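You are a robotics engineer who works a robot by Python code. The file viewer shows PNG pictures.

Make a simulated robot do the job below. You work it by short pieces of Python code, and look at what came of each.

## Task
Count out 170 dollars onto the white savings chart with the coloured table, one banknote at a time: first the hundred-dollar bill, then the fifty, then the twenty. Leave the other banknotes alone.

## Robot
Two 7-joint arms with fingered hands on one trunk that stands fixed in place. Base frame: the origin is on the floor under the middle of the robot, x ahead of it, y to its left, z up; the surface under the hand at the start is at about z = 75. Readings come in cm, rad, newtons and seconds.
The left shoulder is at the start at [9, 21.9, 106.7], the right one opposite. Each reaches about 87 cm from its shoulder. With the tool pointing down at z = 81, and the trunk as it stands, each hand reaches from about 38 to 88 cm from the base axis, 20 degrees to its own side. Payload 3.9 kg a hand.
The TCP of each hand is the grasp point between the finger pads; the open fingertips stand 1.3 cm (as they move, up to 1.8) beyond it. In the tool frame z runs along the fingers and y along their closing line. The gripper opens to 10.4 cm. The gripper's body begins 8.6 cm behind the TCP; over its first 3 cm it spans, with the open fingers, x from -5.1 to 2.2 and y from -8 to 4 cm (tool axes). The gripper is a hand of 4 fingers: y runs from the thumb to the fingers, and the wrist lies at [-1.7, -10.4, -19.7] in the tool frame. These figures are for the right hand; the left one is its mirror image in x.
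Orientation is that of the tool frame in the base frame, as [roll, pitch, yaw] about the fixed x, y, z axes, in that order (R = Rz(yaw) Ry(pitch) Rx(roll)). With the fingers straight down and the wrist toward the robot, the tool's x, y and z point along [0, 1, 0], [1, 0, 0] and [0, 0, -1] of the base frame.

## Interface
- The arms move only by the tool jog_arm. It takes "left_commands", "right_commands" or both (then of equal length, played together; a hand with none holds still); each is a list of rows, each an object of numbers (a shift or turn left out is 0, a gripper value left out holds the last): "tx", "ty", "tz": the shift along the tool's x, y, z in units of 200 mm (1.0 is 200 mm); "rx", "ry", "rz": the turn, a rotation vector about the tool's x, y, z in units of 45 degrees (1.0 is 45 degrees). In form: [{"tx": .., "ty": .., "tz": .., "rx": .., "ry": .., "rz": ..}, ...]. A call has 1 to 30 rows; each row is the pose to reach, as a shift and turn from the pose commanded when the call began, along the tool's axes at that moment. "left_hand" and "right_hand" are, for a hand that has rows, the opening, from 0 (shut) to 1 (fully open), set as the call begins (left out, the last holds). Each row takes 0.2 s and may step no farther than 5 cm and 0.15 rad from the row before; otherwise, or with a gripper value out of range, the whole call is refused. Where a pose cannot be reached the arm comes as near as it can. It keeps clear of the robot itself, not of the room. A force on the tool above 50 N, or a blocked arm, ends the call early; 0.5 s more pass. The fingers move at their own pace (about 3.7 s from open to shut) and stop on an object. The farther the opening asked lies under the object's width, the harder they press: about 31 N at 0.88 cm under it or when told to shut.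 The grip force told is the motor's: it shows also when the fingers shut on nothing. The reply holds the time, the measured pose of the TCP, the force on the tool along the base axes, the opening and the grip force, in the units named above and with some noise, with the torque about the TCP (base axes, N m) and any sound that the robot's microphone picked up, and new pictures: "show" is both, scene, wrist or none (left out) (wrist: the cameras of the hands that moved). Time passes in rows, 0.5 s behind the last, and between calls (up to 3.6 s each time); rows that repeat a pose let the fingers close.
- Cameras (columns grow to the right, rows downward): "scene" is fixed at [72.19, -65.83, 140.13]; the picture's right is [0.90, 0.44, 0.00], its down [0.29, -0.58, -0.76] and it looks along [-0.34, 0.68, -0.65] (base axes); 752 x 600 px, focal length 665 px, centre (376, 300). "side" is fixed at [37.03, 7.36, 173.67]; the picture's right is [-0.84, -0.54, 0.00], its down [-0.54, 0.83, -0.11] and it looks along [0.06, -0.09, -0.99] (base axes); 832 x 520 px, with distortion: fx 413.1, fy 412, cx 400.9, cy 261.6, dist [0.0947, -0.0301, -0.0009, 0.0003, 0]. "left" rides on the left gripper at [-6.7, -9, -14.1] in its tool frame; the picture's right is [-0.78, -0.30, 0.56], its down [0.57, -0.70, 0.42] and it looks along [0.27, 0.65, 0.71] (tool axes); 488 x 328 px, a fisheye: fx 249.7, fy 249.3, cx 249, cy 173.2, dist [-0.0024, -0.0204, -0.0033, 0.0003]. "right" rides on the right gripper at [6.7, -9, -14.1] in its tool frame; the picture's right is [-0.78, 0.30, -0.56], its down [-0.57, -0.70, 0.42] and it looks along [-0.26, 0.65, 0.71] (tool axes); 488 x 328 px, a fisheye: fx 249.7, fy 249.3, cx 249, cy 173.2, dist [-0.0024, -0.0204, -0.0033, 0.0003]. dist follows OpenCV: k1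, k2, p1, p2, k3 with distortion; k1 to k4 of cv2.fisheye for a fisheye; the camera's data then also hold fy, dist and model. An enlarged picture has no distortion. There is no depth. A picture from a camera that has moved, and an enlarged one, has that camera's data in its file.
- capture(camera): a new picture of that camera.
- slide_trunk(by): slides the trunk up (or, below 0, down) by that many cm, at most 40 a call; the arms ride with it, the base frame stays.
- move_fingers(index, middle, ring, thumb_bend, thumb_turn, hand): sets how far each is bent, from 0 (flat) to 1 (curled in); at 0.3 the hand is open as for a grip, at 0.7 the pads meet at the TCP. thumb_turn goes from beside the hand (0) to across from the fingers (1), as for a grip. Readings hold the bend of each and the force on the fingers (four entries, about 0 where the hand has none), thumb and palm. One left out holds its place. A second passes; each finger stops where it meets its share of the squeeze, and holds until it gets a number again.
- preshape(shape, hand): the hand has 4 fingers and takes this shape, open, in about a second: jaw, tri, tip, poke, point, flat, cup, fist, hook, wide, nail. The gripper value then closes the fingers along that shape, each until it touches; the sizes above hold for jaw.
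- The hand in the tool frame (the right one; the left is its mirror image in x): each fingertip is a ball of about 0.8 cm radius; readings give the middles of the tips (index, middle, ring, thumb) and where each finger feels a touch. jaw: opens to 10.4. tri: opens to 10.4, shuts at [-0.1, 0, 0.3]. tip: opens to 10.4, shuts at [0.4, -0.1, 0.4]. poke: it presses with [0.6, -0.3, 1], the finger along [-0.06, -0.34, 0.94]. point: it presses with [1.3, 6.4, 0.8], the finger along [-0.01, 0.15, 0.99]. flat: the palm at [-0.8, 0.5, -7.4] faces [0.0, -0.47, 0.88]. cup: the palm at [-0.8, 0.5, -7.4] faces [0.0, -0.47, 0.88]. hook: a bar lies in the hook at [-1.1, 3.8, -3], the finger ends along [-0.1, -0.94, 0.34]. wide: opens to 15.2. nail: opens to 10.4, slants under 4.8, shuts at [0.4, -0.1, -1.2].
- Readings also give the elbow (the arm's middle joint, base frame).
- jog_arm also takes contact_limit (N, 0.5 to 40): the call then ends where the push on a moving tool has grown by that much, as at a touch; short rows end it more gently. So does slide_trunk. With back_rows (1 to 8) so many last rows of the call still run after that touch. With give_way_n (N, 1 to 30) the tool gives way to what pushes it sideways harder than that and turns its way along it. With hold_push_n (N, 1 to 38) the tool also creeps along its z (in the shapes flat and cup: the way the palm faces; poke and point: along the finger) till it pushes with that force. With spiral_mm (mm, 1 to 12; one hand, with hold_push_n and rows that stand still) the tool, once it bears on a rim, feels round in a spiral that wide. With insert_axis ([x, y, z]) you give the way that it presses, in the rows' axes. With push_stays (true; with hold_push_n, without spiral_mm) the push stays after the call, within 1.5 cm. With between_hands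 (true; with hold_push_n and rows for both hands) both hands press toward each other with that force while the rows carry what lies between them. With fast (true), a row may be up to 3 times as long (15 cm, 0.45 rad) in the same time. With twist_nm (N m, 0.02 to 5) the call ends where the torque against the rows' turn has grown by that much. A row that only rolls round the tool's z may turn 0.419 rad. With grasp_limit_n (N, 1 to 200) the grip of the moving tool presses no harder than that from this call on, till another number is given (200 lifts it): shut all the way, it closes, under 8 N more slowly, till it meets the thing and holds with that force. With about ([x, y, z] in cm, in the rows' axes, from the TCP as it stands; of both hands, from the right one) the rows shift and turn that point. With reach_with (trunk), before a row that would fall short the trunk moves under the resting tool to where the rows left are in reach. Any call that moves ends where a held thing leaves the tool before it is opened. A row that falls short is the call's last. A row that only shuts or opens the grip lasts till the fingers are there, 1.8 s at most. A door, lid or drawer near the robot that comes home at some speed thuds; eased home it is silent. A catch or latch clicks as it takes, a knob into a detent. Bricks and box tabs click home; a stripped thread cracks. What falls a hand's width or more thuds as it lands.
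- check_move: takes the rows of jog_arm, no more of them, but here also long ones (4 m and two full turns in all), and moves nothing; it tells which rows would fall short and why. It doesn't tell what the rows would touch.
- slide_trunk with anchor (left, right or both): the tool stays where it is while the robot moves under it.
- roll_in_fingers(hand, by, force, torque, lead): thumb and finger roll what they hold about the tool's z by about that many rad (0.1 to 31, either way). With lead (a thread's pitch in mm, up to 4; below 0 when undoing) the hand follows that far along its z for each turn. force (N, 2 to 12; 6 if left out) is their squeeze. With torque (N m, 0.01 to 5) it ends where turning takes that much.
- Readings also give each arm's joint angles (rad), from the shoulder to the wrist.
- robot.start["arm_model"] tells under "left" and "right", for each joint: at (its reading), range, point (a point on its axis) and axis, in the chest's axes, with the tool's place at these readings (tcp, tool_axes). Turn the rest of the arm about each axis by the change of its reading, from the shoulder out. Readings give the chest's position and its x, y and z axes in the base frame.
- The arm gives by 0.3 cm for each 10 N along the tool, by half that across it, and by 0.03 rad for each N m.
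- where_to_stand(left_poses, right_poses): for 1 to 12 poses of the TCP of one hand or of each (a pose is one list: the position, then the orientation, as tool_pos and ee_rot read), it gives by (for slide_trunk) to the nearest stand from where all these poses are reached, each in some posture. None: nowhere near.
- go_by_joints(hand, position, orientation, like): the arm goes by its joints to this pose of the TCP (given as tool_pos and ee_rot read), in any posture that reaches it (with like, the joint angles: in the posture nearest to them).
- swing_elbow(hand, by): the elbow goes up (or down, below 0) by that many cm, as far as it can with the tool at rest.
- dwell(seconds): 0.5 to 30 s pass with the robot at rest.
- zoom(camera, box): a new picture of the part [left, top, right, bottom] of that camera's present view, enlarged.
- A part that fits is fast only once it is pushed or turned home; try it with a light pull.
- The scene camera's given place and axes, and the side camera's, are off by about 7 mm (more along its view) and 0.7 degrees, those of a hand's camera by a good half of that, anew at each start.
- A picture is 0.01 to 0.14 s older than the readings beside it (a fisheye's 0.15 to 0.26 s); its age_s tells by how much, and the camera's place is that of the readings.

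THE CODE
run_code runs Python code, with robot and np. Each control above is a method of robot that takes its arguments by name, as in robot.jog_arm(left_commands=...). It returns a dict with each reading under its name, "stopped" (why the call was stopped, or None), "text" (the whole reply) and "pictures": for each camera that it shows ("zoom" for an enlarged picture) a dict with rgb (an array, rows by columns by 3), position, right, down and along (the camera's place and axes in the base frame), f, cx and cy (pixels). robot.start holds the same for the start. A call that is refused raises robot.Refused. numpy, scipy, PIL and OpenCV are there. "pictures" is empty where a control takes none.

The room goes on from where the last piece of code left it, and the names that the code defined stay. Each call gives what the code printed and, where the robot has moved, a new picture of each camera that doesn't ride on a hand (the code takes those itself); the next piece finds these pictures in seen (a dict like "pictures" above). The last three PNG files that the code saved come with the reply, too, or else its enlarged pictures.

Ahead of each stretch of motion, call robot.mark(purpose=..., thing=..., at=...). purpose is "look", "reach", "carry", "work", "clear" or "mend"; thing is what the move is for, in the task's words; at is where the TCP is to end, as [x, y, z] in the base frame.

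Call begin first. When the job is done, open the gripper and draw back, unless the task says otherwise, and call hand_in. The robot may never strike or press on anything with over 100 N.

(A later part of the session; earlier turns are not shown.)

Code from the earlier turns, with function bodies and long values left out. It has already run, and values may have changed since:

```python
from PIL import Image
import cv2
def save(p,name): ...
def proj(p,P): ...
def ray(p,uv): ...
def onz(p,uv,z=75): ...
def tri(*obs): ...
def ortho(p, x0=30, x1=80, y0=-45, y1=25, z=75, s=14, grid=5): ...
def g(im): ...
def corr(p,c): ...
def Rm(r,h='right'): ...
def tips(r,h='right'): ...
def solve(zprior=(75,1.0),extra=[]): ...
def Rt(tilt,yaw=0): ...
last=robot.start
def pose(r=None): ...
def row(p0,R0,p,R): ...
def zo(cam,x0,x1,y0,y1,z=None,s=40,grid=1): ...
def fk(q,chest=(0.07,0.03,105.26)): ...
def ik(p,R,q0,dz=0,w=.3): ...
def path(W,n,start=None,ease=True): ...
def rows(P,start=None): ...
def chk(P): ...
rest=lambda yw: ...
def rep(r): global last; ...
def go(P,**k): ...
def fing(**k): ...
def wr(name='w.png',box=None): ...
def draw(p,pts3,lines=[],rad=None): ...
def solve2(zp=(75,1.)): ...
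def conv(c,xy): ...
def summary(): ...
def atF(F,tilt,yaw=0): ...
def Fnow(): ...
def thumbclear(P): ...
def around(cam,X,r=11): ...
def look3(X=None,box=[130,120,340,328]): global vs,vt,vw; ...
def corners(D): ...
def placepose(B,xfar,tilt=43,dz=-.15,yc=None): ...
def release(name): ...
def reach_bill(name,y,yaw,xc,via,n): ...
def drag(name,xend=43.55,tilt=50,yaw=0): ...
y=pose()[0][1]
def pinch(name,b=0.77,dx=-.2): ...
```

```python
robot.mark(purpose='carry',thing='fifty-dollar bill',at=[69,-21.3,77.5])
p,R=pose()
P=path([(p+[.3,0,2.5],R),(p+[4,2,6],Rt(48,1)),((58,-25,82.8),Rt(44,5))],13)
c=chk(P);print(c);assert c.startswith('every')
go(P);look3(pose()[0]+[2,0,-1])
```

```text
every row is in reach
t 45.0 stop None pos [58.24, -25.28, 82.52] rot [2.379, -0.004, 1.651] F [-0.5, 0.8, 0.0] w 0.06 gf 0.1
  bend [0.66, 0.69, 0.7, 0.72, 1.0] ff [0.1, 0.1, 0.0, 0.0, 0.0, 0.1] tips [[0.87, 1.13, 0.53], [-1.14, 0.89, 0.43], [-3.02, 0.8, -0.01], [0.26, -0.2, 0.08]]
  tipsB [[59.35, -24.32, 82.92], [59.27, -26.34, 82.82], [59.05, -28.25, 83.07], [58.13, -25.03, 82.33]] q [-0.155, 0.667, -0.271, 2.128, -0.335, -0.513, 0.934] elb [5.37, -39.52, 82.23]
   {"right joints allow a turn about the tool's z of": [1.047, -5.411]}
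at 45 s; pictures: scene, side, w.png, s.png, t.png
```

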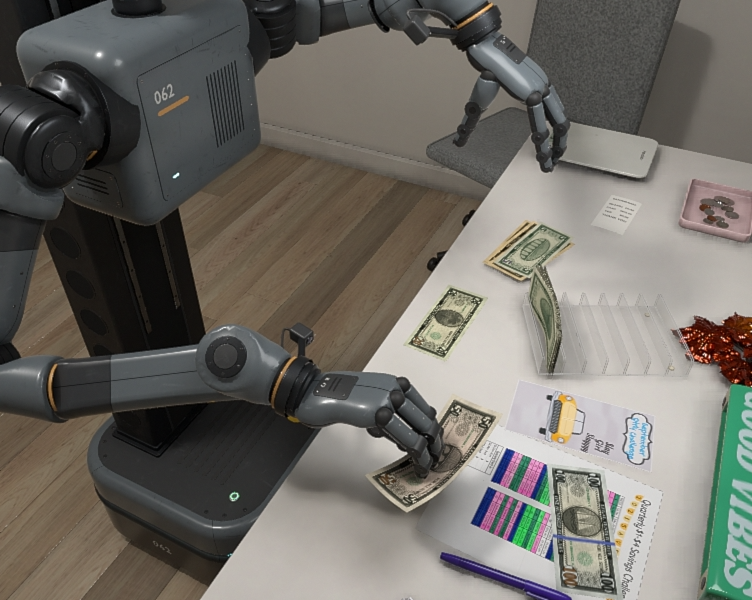

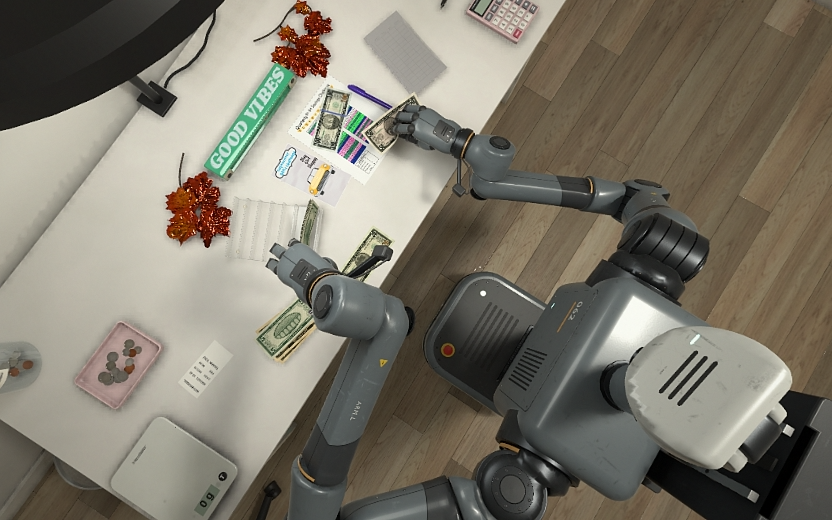

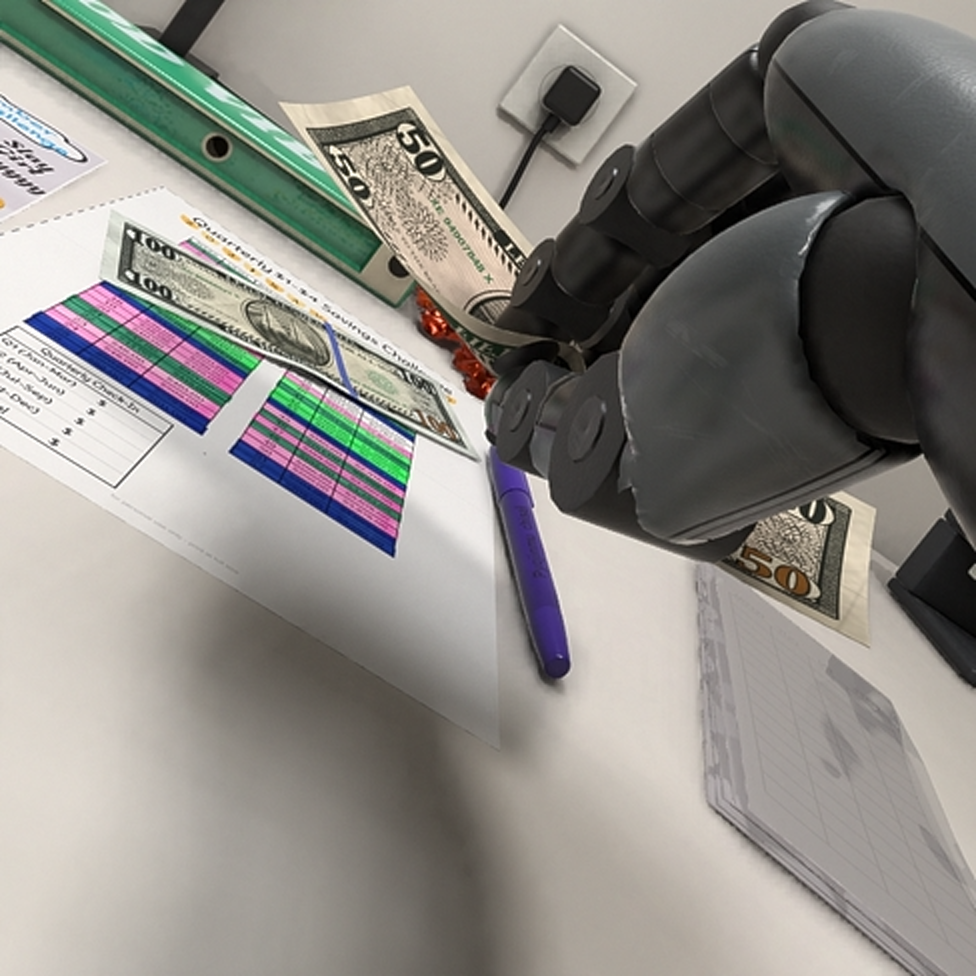

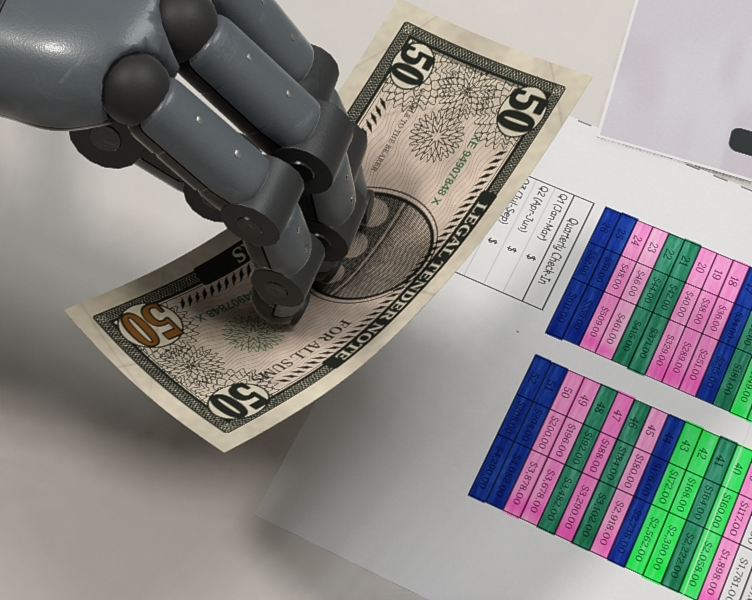

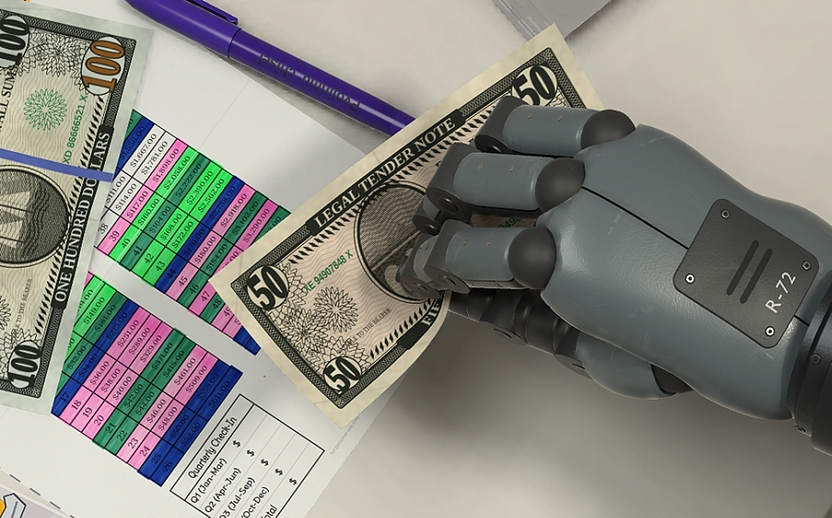

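```python
B=corners({'nl':((400,-3),(342,429),(279,103)),'fl':((592,77),(210,279),(410,86)),'nr':((65,311),None,(868,645)),'fr':((225,452),(554,24),(875,508)),'fm':((462,272),(372,155),None)})
Image.fromarray(zo('side',56,86,-36,-8,s=26,grid=2)).save('a.png')
wr(box=[215,190,285,260])
```

```text
nl [ 58.3  -17.87  84.41] [0.07 0.07 0.04] tool [ 7.39  1.76 -0.9 ]
fl [ 64.5  -19.39  85.8 ] [0.06 0.07 0.05] tool [5.39 7.1  2.28]
nr [ 54.32 -31.24  83.39] [0.15 0.15] tool [-5.62 -2.55 -3.68]
fr [ 60.   -33.79  84.58] [0.14 0.12 0.19] tool [-8.62  2.22 -0.77]
fm [ 63.01 -26.38  84.47] [0.42 0.42] tool [-1.47  4.73  1.81]
at 45 s; pictures: a.png, w.png
```

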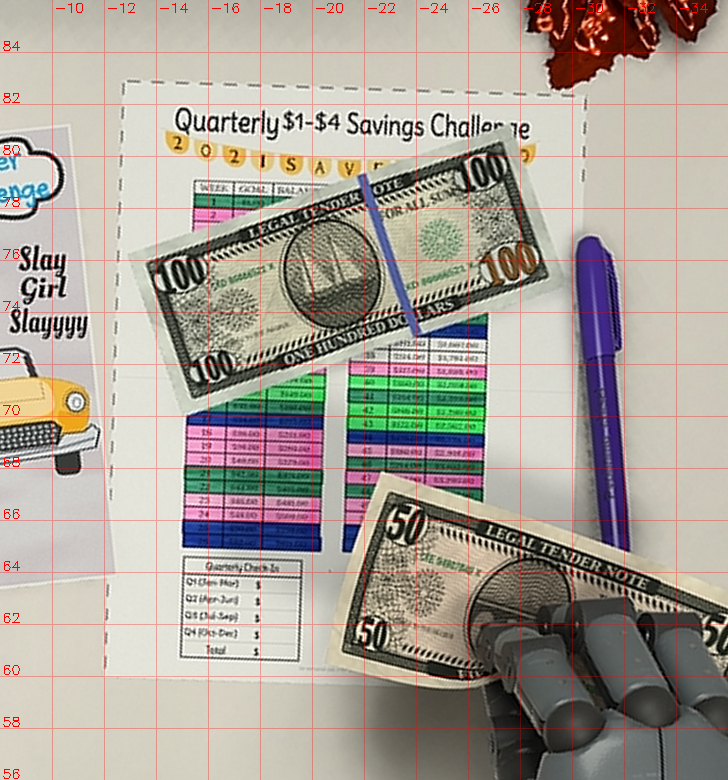

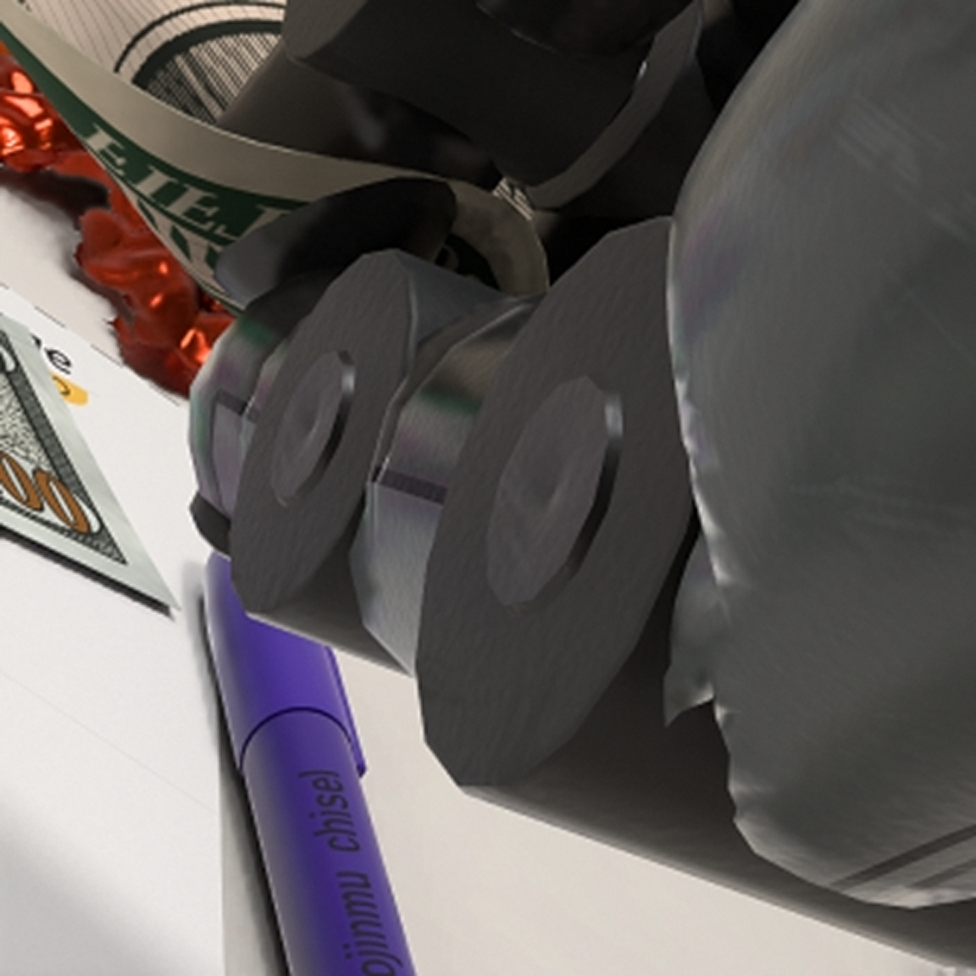

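```python
RP=Rt(27,16);cB=np.mean([B[k] for k in ('nl','fl','nr','fr')],0)
pp=np.array([70.7,-21.25,0])-RP@cB;pp[2]=76.85
print(pp,{k:(pp+RP@v).round(1) for k,v in B.items()})
P=path([(pp+[-2,-.4,3.2],Rt(30,14)),(pp,RP)],12)
c=chk(P);print(c);assert c.startswith('every')
robot.mark(purpose='carry',thing='fifty-dollar bill',at=pp.round(1).tolist())
go(P);look3()
```

```text
[ 69.11 -21.33  76.85] {'nl': array([ 68.2, -13.9,  78.4]), 'fl': array([ 74.7, -14.1,  78. ]), 'nr': array([ 66.9, -27.8,  79. ]), 'fr': array([ 73. , -29.2,  78.5]), 'fm': array([ 74.4, -21.4,  77.4])}
every row is in reach
t 47.7 stop None pos [69.05, -21.22, 76.99] rot [2.662, -0.001, 1.851] F [0.0, 0.7, 0.5] w 0.06 gf 0.0
  bend [0.66, 0.69, 0.7, 0.72, 1.0] ff [0.1, 0.1, 0.0, 0.0, 0.0, 0.0] tips [[0.87, 1.13, 0.53], [-1.14, 0.89, 0.43], [-3.02, 0.8, -0.01], [0.26, -0.2, 0.08]]
  tipsB [[70.01, -20.04, 77.04], [70.31, -22.04, 77.02], [70.56, -23.93, 77.36], [68.84, -21.01, 76.83]] q [0.417, 0.88, -0.639, 1.73, 0.29, -0.538, 0.749] elb [20.3, -42.59, 88.54]
   {"right joints allow a turn about the tool's z of": [3.316, -0.524]}
at 48 s; pictures: scene, side, w.png, s.png, t.png
```

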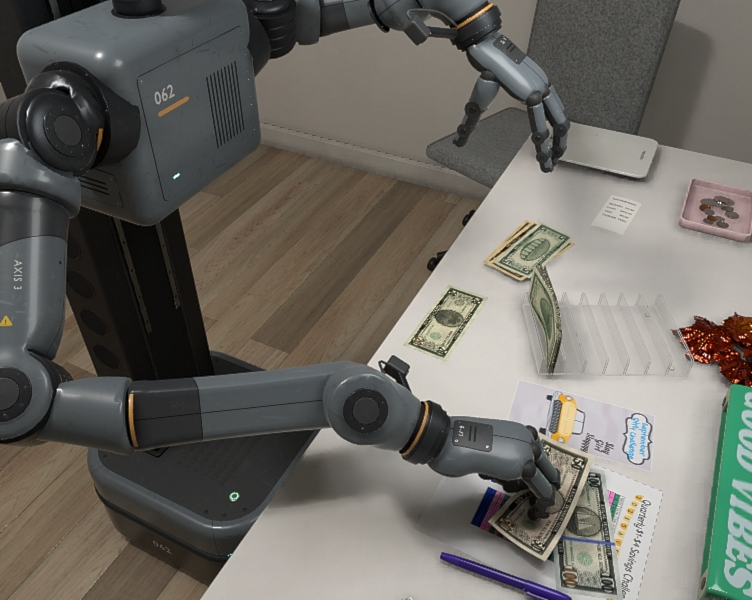

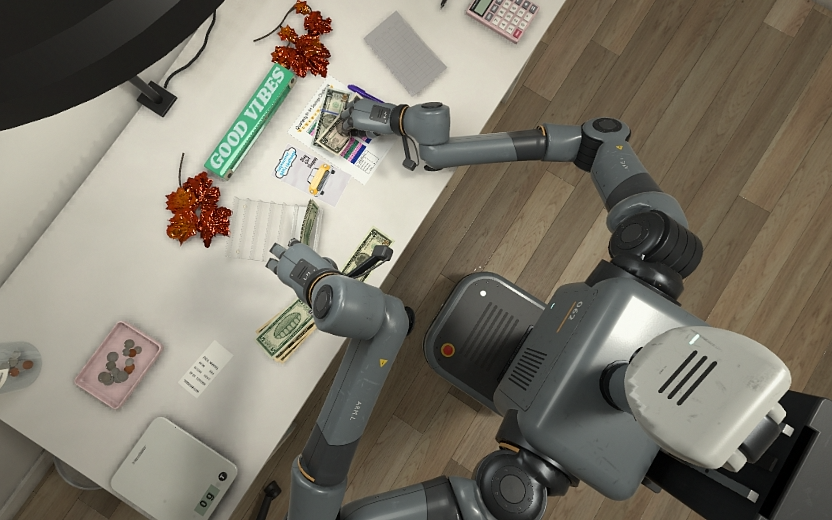

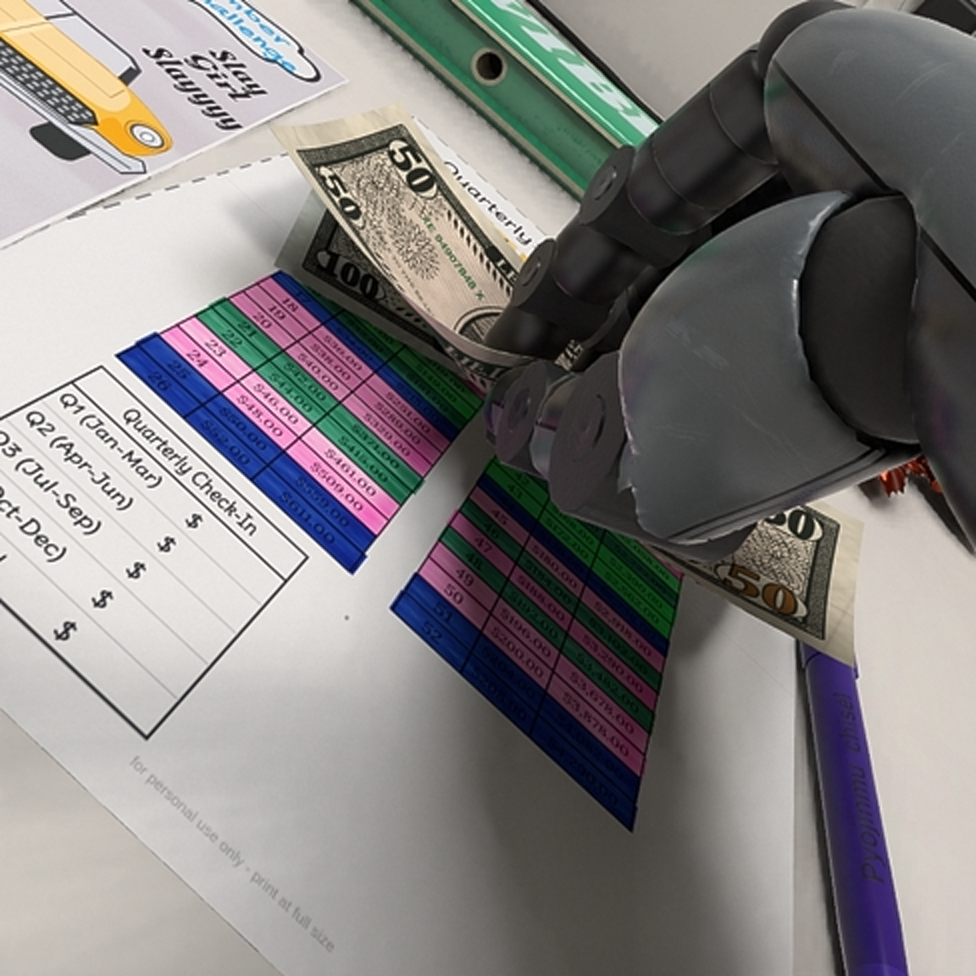

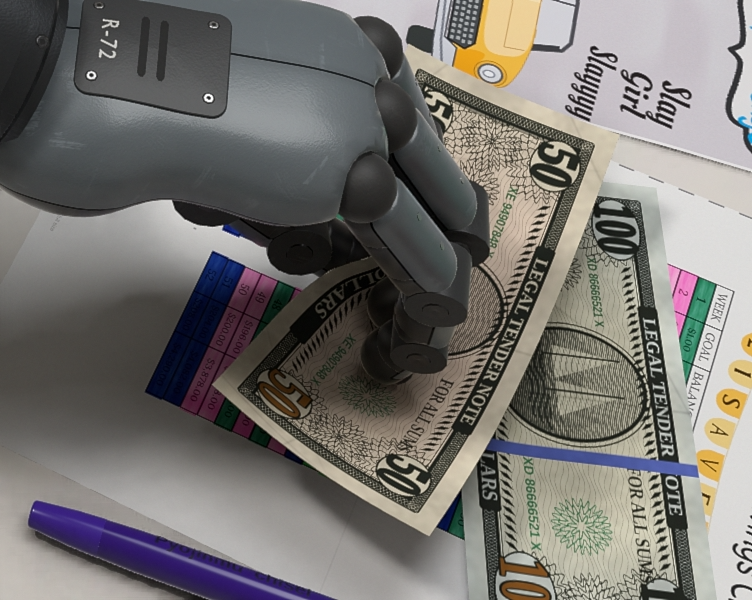

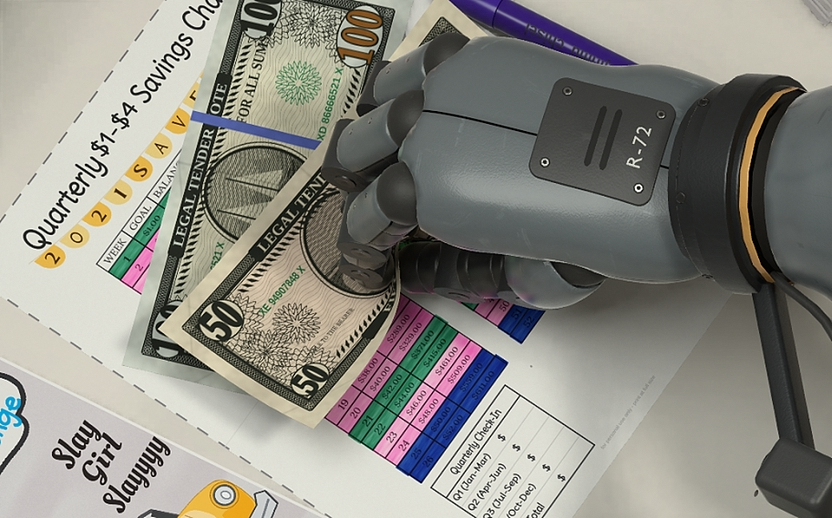

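```python
def release(name,k=1.):
    p,R=pose()
    D=[(0,0.1*k),(0,.3*k),(0,.55*k),(-.05,.8*k),(-.2,1.0*k),(-.6,1.25*k),(-1.3,.6+.95*k),(-2.3,1.4+.6*k),(-3.6,2.4+.3*k),(-5.1,3.6),(-6.5,4.7),(-7.5,5.5),(-8,5.9)]
    P=[(p+[a,0,b],R) for a,b in D]
    robot.mark(purpose='clear',thing=name,at=P[-1][0].round(1).tolist())
    go(P,right_hand=0.15)
    look3(p+[1,0,-2],box=[110,120,350,328])
release('fifty-dollar bill',.65)
```

```text
t 50.8 stop None pos [61.19, -21.33, 82.83] rot [2.67, 0.0, 1.852] F [0.6, -1.1, 0.2] w 1.53 gf 0.0
  bend [0.64, 0.64, 0.64, 0.64, 1.0] ff [0.0, 0.1, 0.0, 0.0, 0.0, 0.0] tips [[0.83, 1.64, 0.42], [-1.09, 1.65, 0.38], [-3.07, 1.67, -0.03], [0.0, -1.76, 0.29]]
  tipsB [[62.55, -20.07, 83.2], [63.07, -21.92, 83.24], [63.46, -23.87, 83.62], [59.81, -21.73, 81.77]] q [0.223, 1.07, -0.494, 2.119, 0.305, -0.695, 0.833] elb [14.86, -46.53, 91.55]
   {"right joints allow a turn about the tool's z of": [2.094, -0.524]}
at 51 s; pictures: scene, side, w.png, s.png, t.png
```

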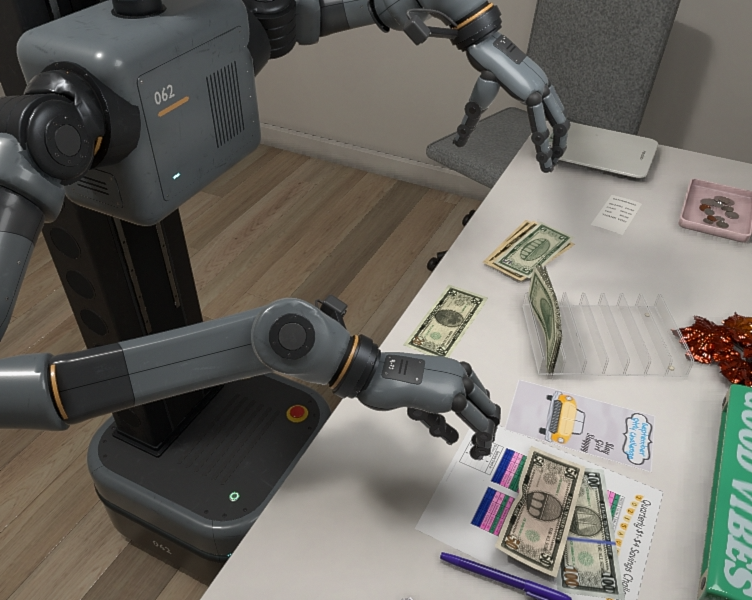

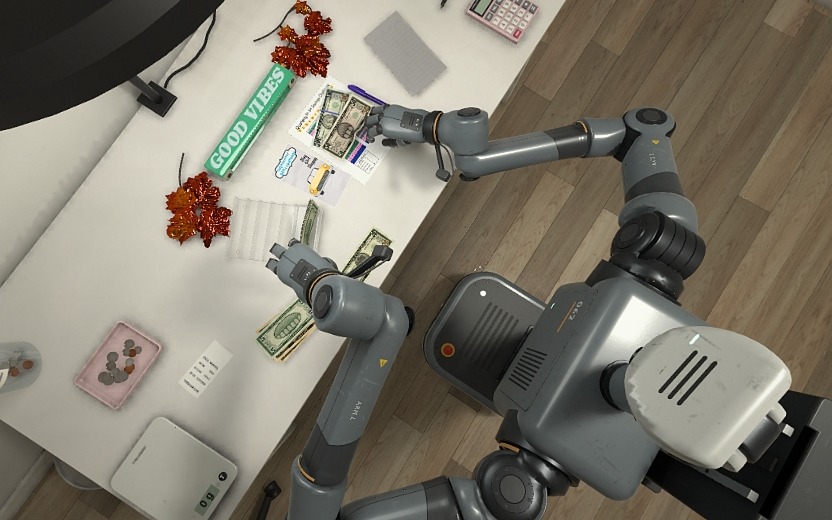

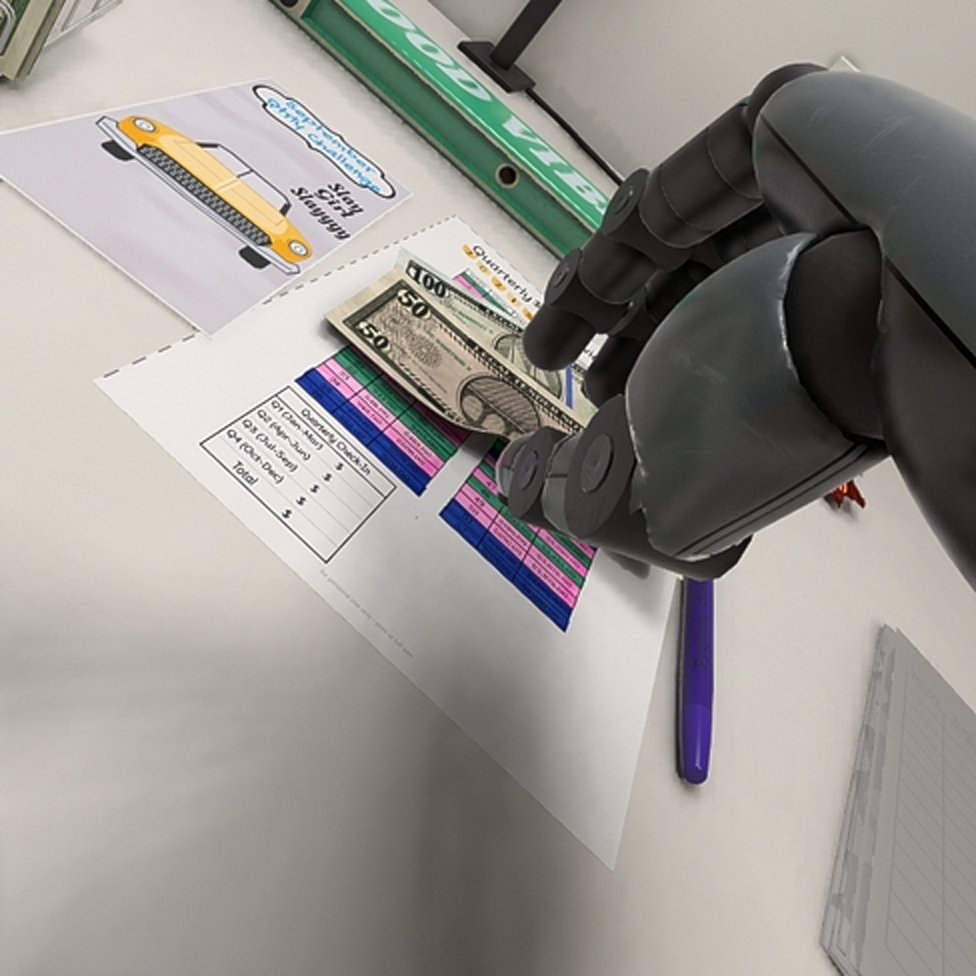

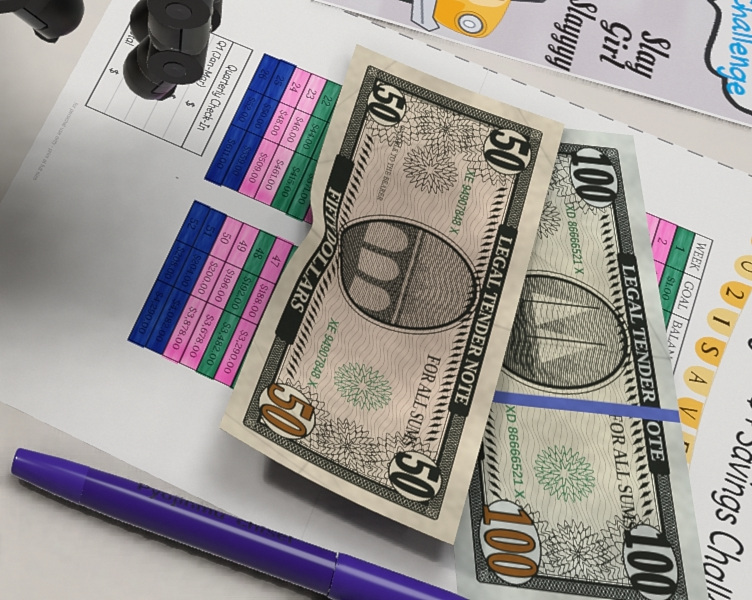

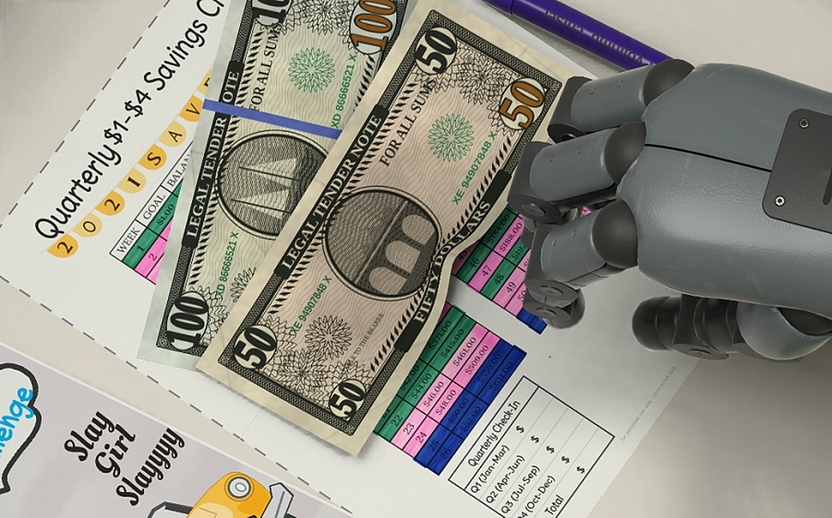

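```python
_=corners({'nl':((357,44),(358,455),(326,317)),'fl':((564,122),(199,364),(400,276)),'nr':((220,428),(573,68),None),'fr':((455,544),(431,9),None),'kink':((313,228),(443,280),None),'100fl':((635,135),(137,357),(402,251))})
a=robot.zoom(camera='scene',box=[470,440,630,600])['pictures']['zoom'];save(a,'s.png')
wr(box=[180,180,300,280])
```

```text
nl [ 67.59 -14.    75.7 ] [0.14 0.09 0.13] tool [ 5.26  4.05 10.07]
fl [ 74.15 -13.83  75.22] [0.33 0.04 0.33] tool [ 3.61  9.48 13.38]
nr [ 68.25 -29.14  77.25] [0.13 0.13] tool [-9.46  1.58  7.07]
fr [ 74.51 -28.75  75.71] [0.25 0.25] tool [-10.82   6.33  11.22]
kink [ 68.47 -20.84  75.57] [0.05 0.05] tool [-1.55  3.05  9.71]
100fl [ 76.25 -12.92  74.92] [0.21 0.06 0.2 ] tool [ 3.9  11.37 14.68]
at 51 s; pictures: s.png, w.png
```

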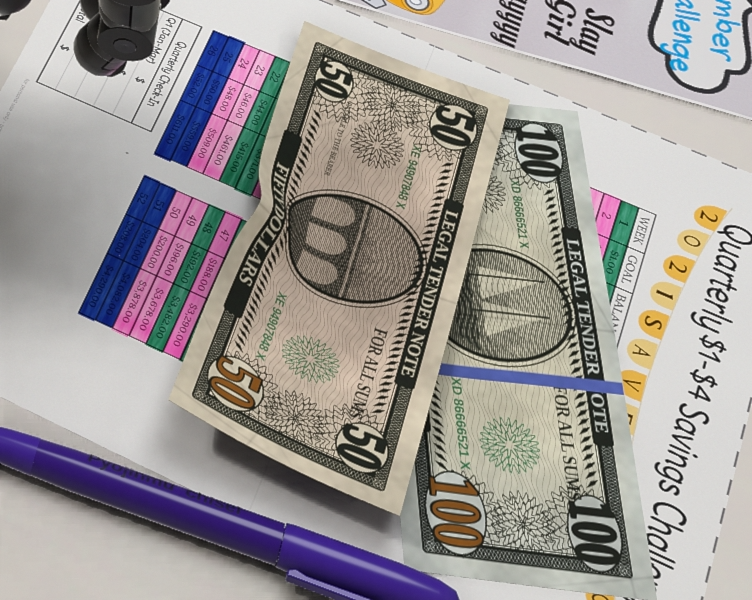

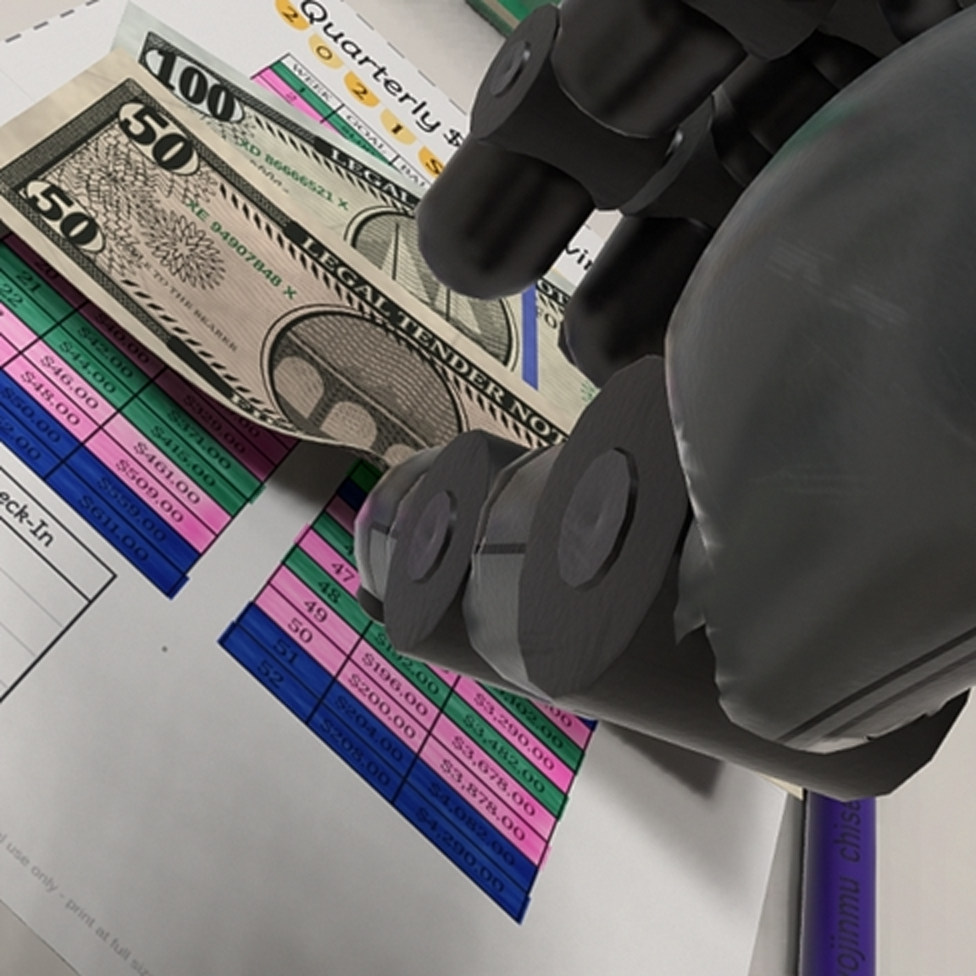

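```python
def heightmap(x0,x1,y0,y1,name='h.png',s=24):
    X=[(x0+x1)/2,(y0+y1)/2,75.5];A=around('scene',X,11);Bv=around('side',X,11)
    Z=np.arange(74.6,78.1,.08);sc=[]
    bl=lambda im:cv2.GaussianBlur(im,(0,0),8)
    for z in Z:
        a=g(ortho(A,x0,x1,y0,y1,z,s,0));best=None
        for dx in (-.25,-.15,-.05):
            b=g(ortho(Bv,x0+dx,x1+dx+1e-6,y0+dx*.3,y1+dx*.3+1e-6,z,s,0))[:a.shape[0],:a.shape[1]]
            a0=a-bl(a);b0=b-bl(b);n=bl(a0*b0)/np.sqrt(bl(a0*a0)*bl(b0*b0)+25)
            best=n if best is None else np.maximum(best,n)
        sc.append(best)
    sc=np.array(sc);H=Z[sc.argmax(0)]-75;Q=sc.max(0)
    ys=np.arange(y1-.5,y0,-1.)
    print('x\\y  '+' '.join('%5.1f'%y for y in ys))
    for x in np.arange(x1-.5,x0,-.5):
        r=int((x1-x)*s);print('%4.1f '%x+' '.join(('%5.1f'%H[r,int((y1-y)*s)] if Q[r,int((y1-y)*s)]>.6 else '    .') for y in ys))
    col=cv2.applyColorMap(np.clip(H/2.5*255,0,255).astype(np.uint8),cv2.COLORMAP_JET)[...,::-1].copy();col[Q<.6]=0
    Image.fromarray(np.vstack([ortho(Bv,x0,x1,y0,y1,75.5,s,1),col])).resize((int((y1-y0)*s*1.6),int((x1-x0)*s*3.2))).save(name)
heightmap(66,76,-31,-12)
```

```text
x\y  -12.5 -13.5 -14.5 -15.5 -16.5 -17.5 -18.5 -19.5 -20.5 -21.5 -22.5 -23.5 -24.5 -25.5 -26.5 -27.5 -28.5 -29.5 -30.5
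75.5  -0.0   0.1   0.1   0.1   0.1   0.1   0.1   0.1   0.2   0.2   0.1   0.1   0.1   0.6   0.1   0.1   0.1     .   0.1
75.0  -0.0   0.1   0.1   0.1   0.1   0.1   0.1   0.1   0.2   0.2   0.1   0.1   0.4   1.0   0.6   0.1  -0.0   0.6  -0.0
74.5  -0.0   0.1   0.1   0.1   0.1   0.1   0.1   0.1   0.2   0.2   0.2   1.0   0.6   1.0   0.8   1.2   1.4   0.6     .
74.0  -0.0   0.1   0.1   0.3   0.1   0.1   0.2   0.2   0.3   0.3   0.4   1.0   0.6   0.6   1.1   1.1   1.4   1.9     .
73.5  -0.0   0.2   0.3   0.2   0.3   0.4   0.2   0.2   0.3   0.3   0.4   0.3   0.6   1.0   1.0   1.1   1.3   1.9     .
73.0  -0.0   0.2   0.3   0.2   0.2   0.2   0.2   0.2   0.2   0.4   0.4   0.4   0.6   0.7   1.0   1.1   1.3   1.9     .
72.5  -0.0   0.2   0.3   0.2   0.2   0.2   0.2   0.2   0.2   0.3   0.3   0.4   0.6   0.7   1.0   1.1   0.2   2.0     .
72.0  -0.0   0.2   0.3   0.2   0.2   0.2   0.2   0.1   0.2   0.2   0.2   0.3   0.6   0.7   1.0   1.2   0.3   2.0     .
71.5  -0.0   0.3   0.3   0.2   0.2   0.2   0.2   0.2   0.1   0.2   0.2   0.2   0.6   0.7   1.0   1.2   1.4   2.0     .
71.0  -0.0   0.3   0.3   0.3   0.2   0.2   0.1   0.1   0.1   0.2   0.2   0.2   0.6   0.7   1.0   1.3   1.4   2.1   2.8
70.5  -0.0   0.3   0.3   0.3   0.2   0.2   0.1   0.1   0.1   0.2   0.2   0.2   0.6   0.9   1.1   1.3   1.5   2.2   2.9
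70.0  -0.0   0.3   0.4   0.4   0.3   0.3   0.1   0.2   0.1   0.2   0.2   0.4   0.6   1.0   1.2     .   1.6   2.2   3.0
69.5  -0.0  -0.3   0.5   0.4   0.4   0.1   0.1   0.1   0.2     .   0.6   0.5   1.0   0.9   1.2     .   1.6   2.2     .
69.0     .  -0.2   0.5   0.5   0.4   0.6   0.6   0.1     .   1.4   1.3   0.8   0.8   1.0   1.3   1.5   1.8     .   0.6
68.5   0.1     .   0.6   0.5   0.4   0.6   0.3   0.4   1.0   1.4   1.4   0.9   1.0     .   1.9   1.5     .     .   0.6
68.0   0.9     .   0.6   0.4   0.4   0.4   0.4   0.4   0.1     .     .   0.9   1.0     .     .     .     .     .   0.6
67.5   0.9   1.0     .   0.1   0.7   0.5   0.5  -0.0  -0.0  -0.0  -0.0   2.2     .     .     .     .     .     .   0.6
67.0   1.0   1.0  -0.0  -0.0   0.1   0.1   0.1   0.1  -0.0  -0.0   0.1     .  -0.4     .     .     .     .     .     .
66.5   1.0   1.0  -0.0  -0.0   0.1   0.3   0.1   0.1  -0.0  -0.0  -0.0     .     .     .     .     .     .     .     .
at 51 s; pictures: h.png
```

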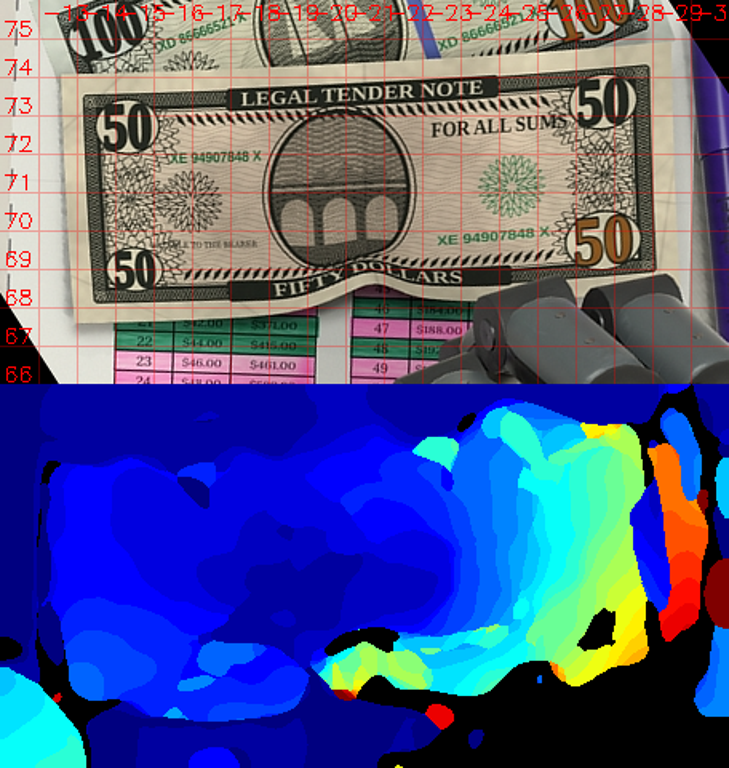

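```python
th=np.array(last['right_fingertips'][3])
def atT(X,tilt,yaw):
    R=Rt(tilt,yaw);return (np.array(X,float)-R@th,R)
P=path([atT((68.6,-21.6,79.6),4,8),atT((69.5,-21.6,77.0),1.5,7)],11)+[atT((x,-21.6,z),1.5,7) for x,z in [(69.35,76.7),(69.1,76.4),(68.9,76.2),(68.8,76.05)]]
c=chk(P);print(c);assert c.startswith('every')
robot.mark(purpose='mend',thing='fifty-dollar bill',at=P[-1][0].round(1).tolist())
go(P)
go([pose()]*7,hold_push_n=5.)
look3(box=[130,120,340,328])
```

```text
every row is in reach
t 54.0 stop None pos [70.38, -21.21, 76.4] rot [3.109, 0.001, 1.697] F [-0.2, 0.3, 0.5] w 1.53 gf 0.0
  bend [0.64, 0.64, 0.64, 0.64, 1.0] ff [0.0, 0.2, 0.0, 0.1, 0.1, 0.0] tips [[0.83, 1.64, 0.42], [-1.09, 1.65, 0.38], [-3.07, 1.67, -0.03], [0.04, -1.61, 0.37]]
  tipsB [[71.92, -20.18, 76.03], [72.17, -22.08, 76.08], [72.42, -24.05, 76.49], [68.79, -21.37, 75.98]] q [0.773, 0.834, -0.784, 1.552, 0.716, -1.049, 0.667] elb [28.02, -39.6, 93.17]
   {"right joints allow a turn about the tool's z of": [1.92, -1.396]}
t 55.7 stop None pos [70.41, -21.21, 76.37] rot [3.109, 0.001, 1.697] F [-0.8, -0.2, 5.0] w 1.53 gf 0.1
  bend [0.64, 0.64, 0.64, 0.64, 1.0] ff [0.0, 0.0, 0.1, 0.0, 1.7, 0.0] tips [[0.83, 1.64, 0.42], [-1.09, 1.65, 0.38], [-3.07, 1.67, -0.03], [0.04, -1.61, 0.37]]
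  tipsB [[71.95, -20.18, 76.0], [72.2, -22.08, 76.05], [72.45, -24.05, 76.46], [68.82, -21.37, 75.95]] q [0.775, 0.831, -0.784, 1.546, 0.717, -1.047, 0.665] elb [28.13, -39.55, 93.34]
   {'left_mean force': [0.0, -0.11, -0.07], 'right_mean force': [-0.49, -0.03, 3.73], 'right_touch': [None, None, None, [0.36, -2.03, 1.23]], "right joints allow a turn about the tool's z of": [1.92, -1.396]}
at 56 s; pictures: scene, side, w.png, s.png, t.png
```

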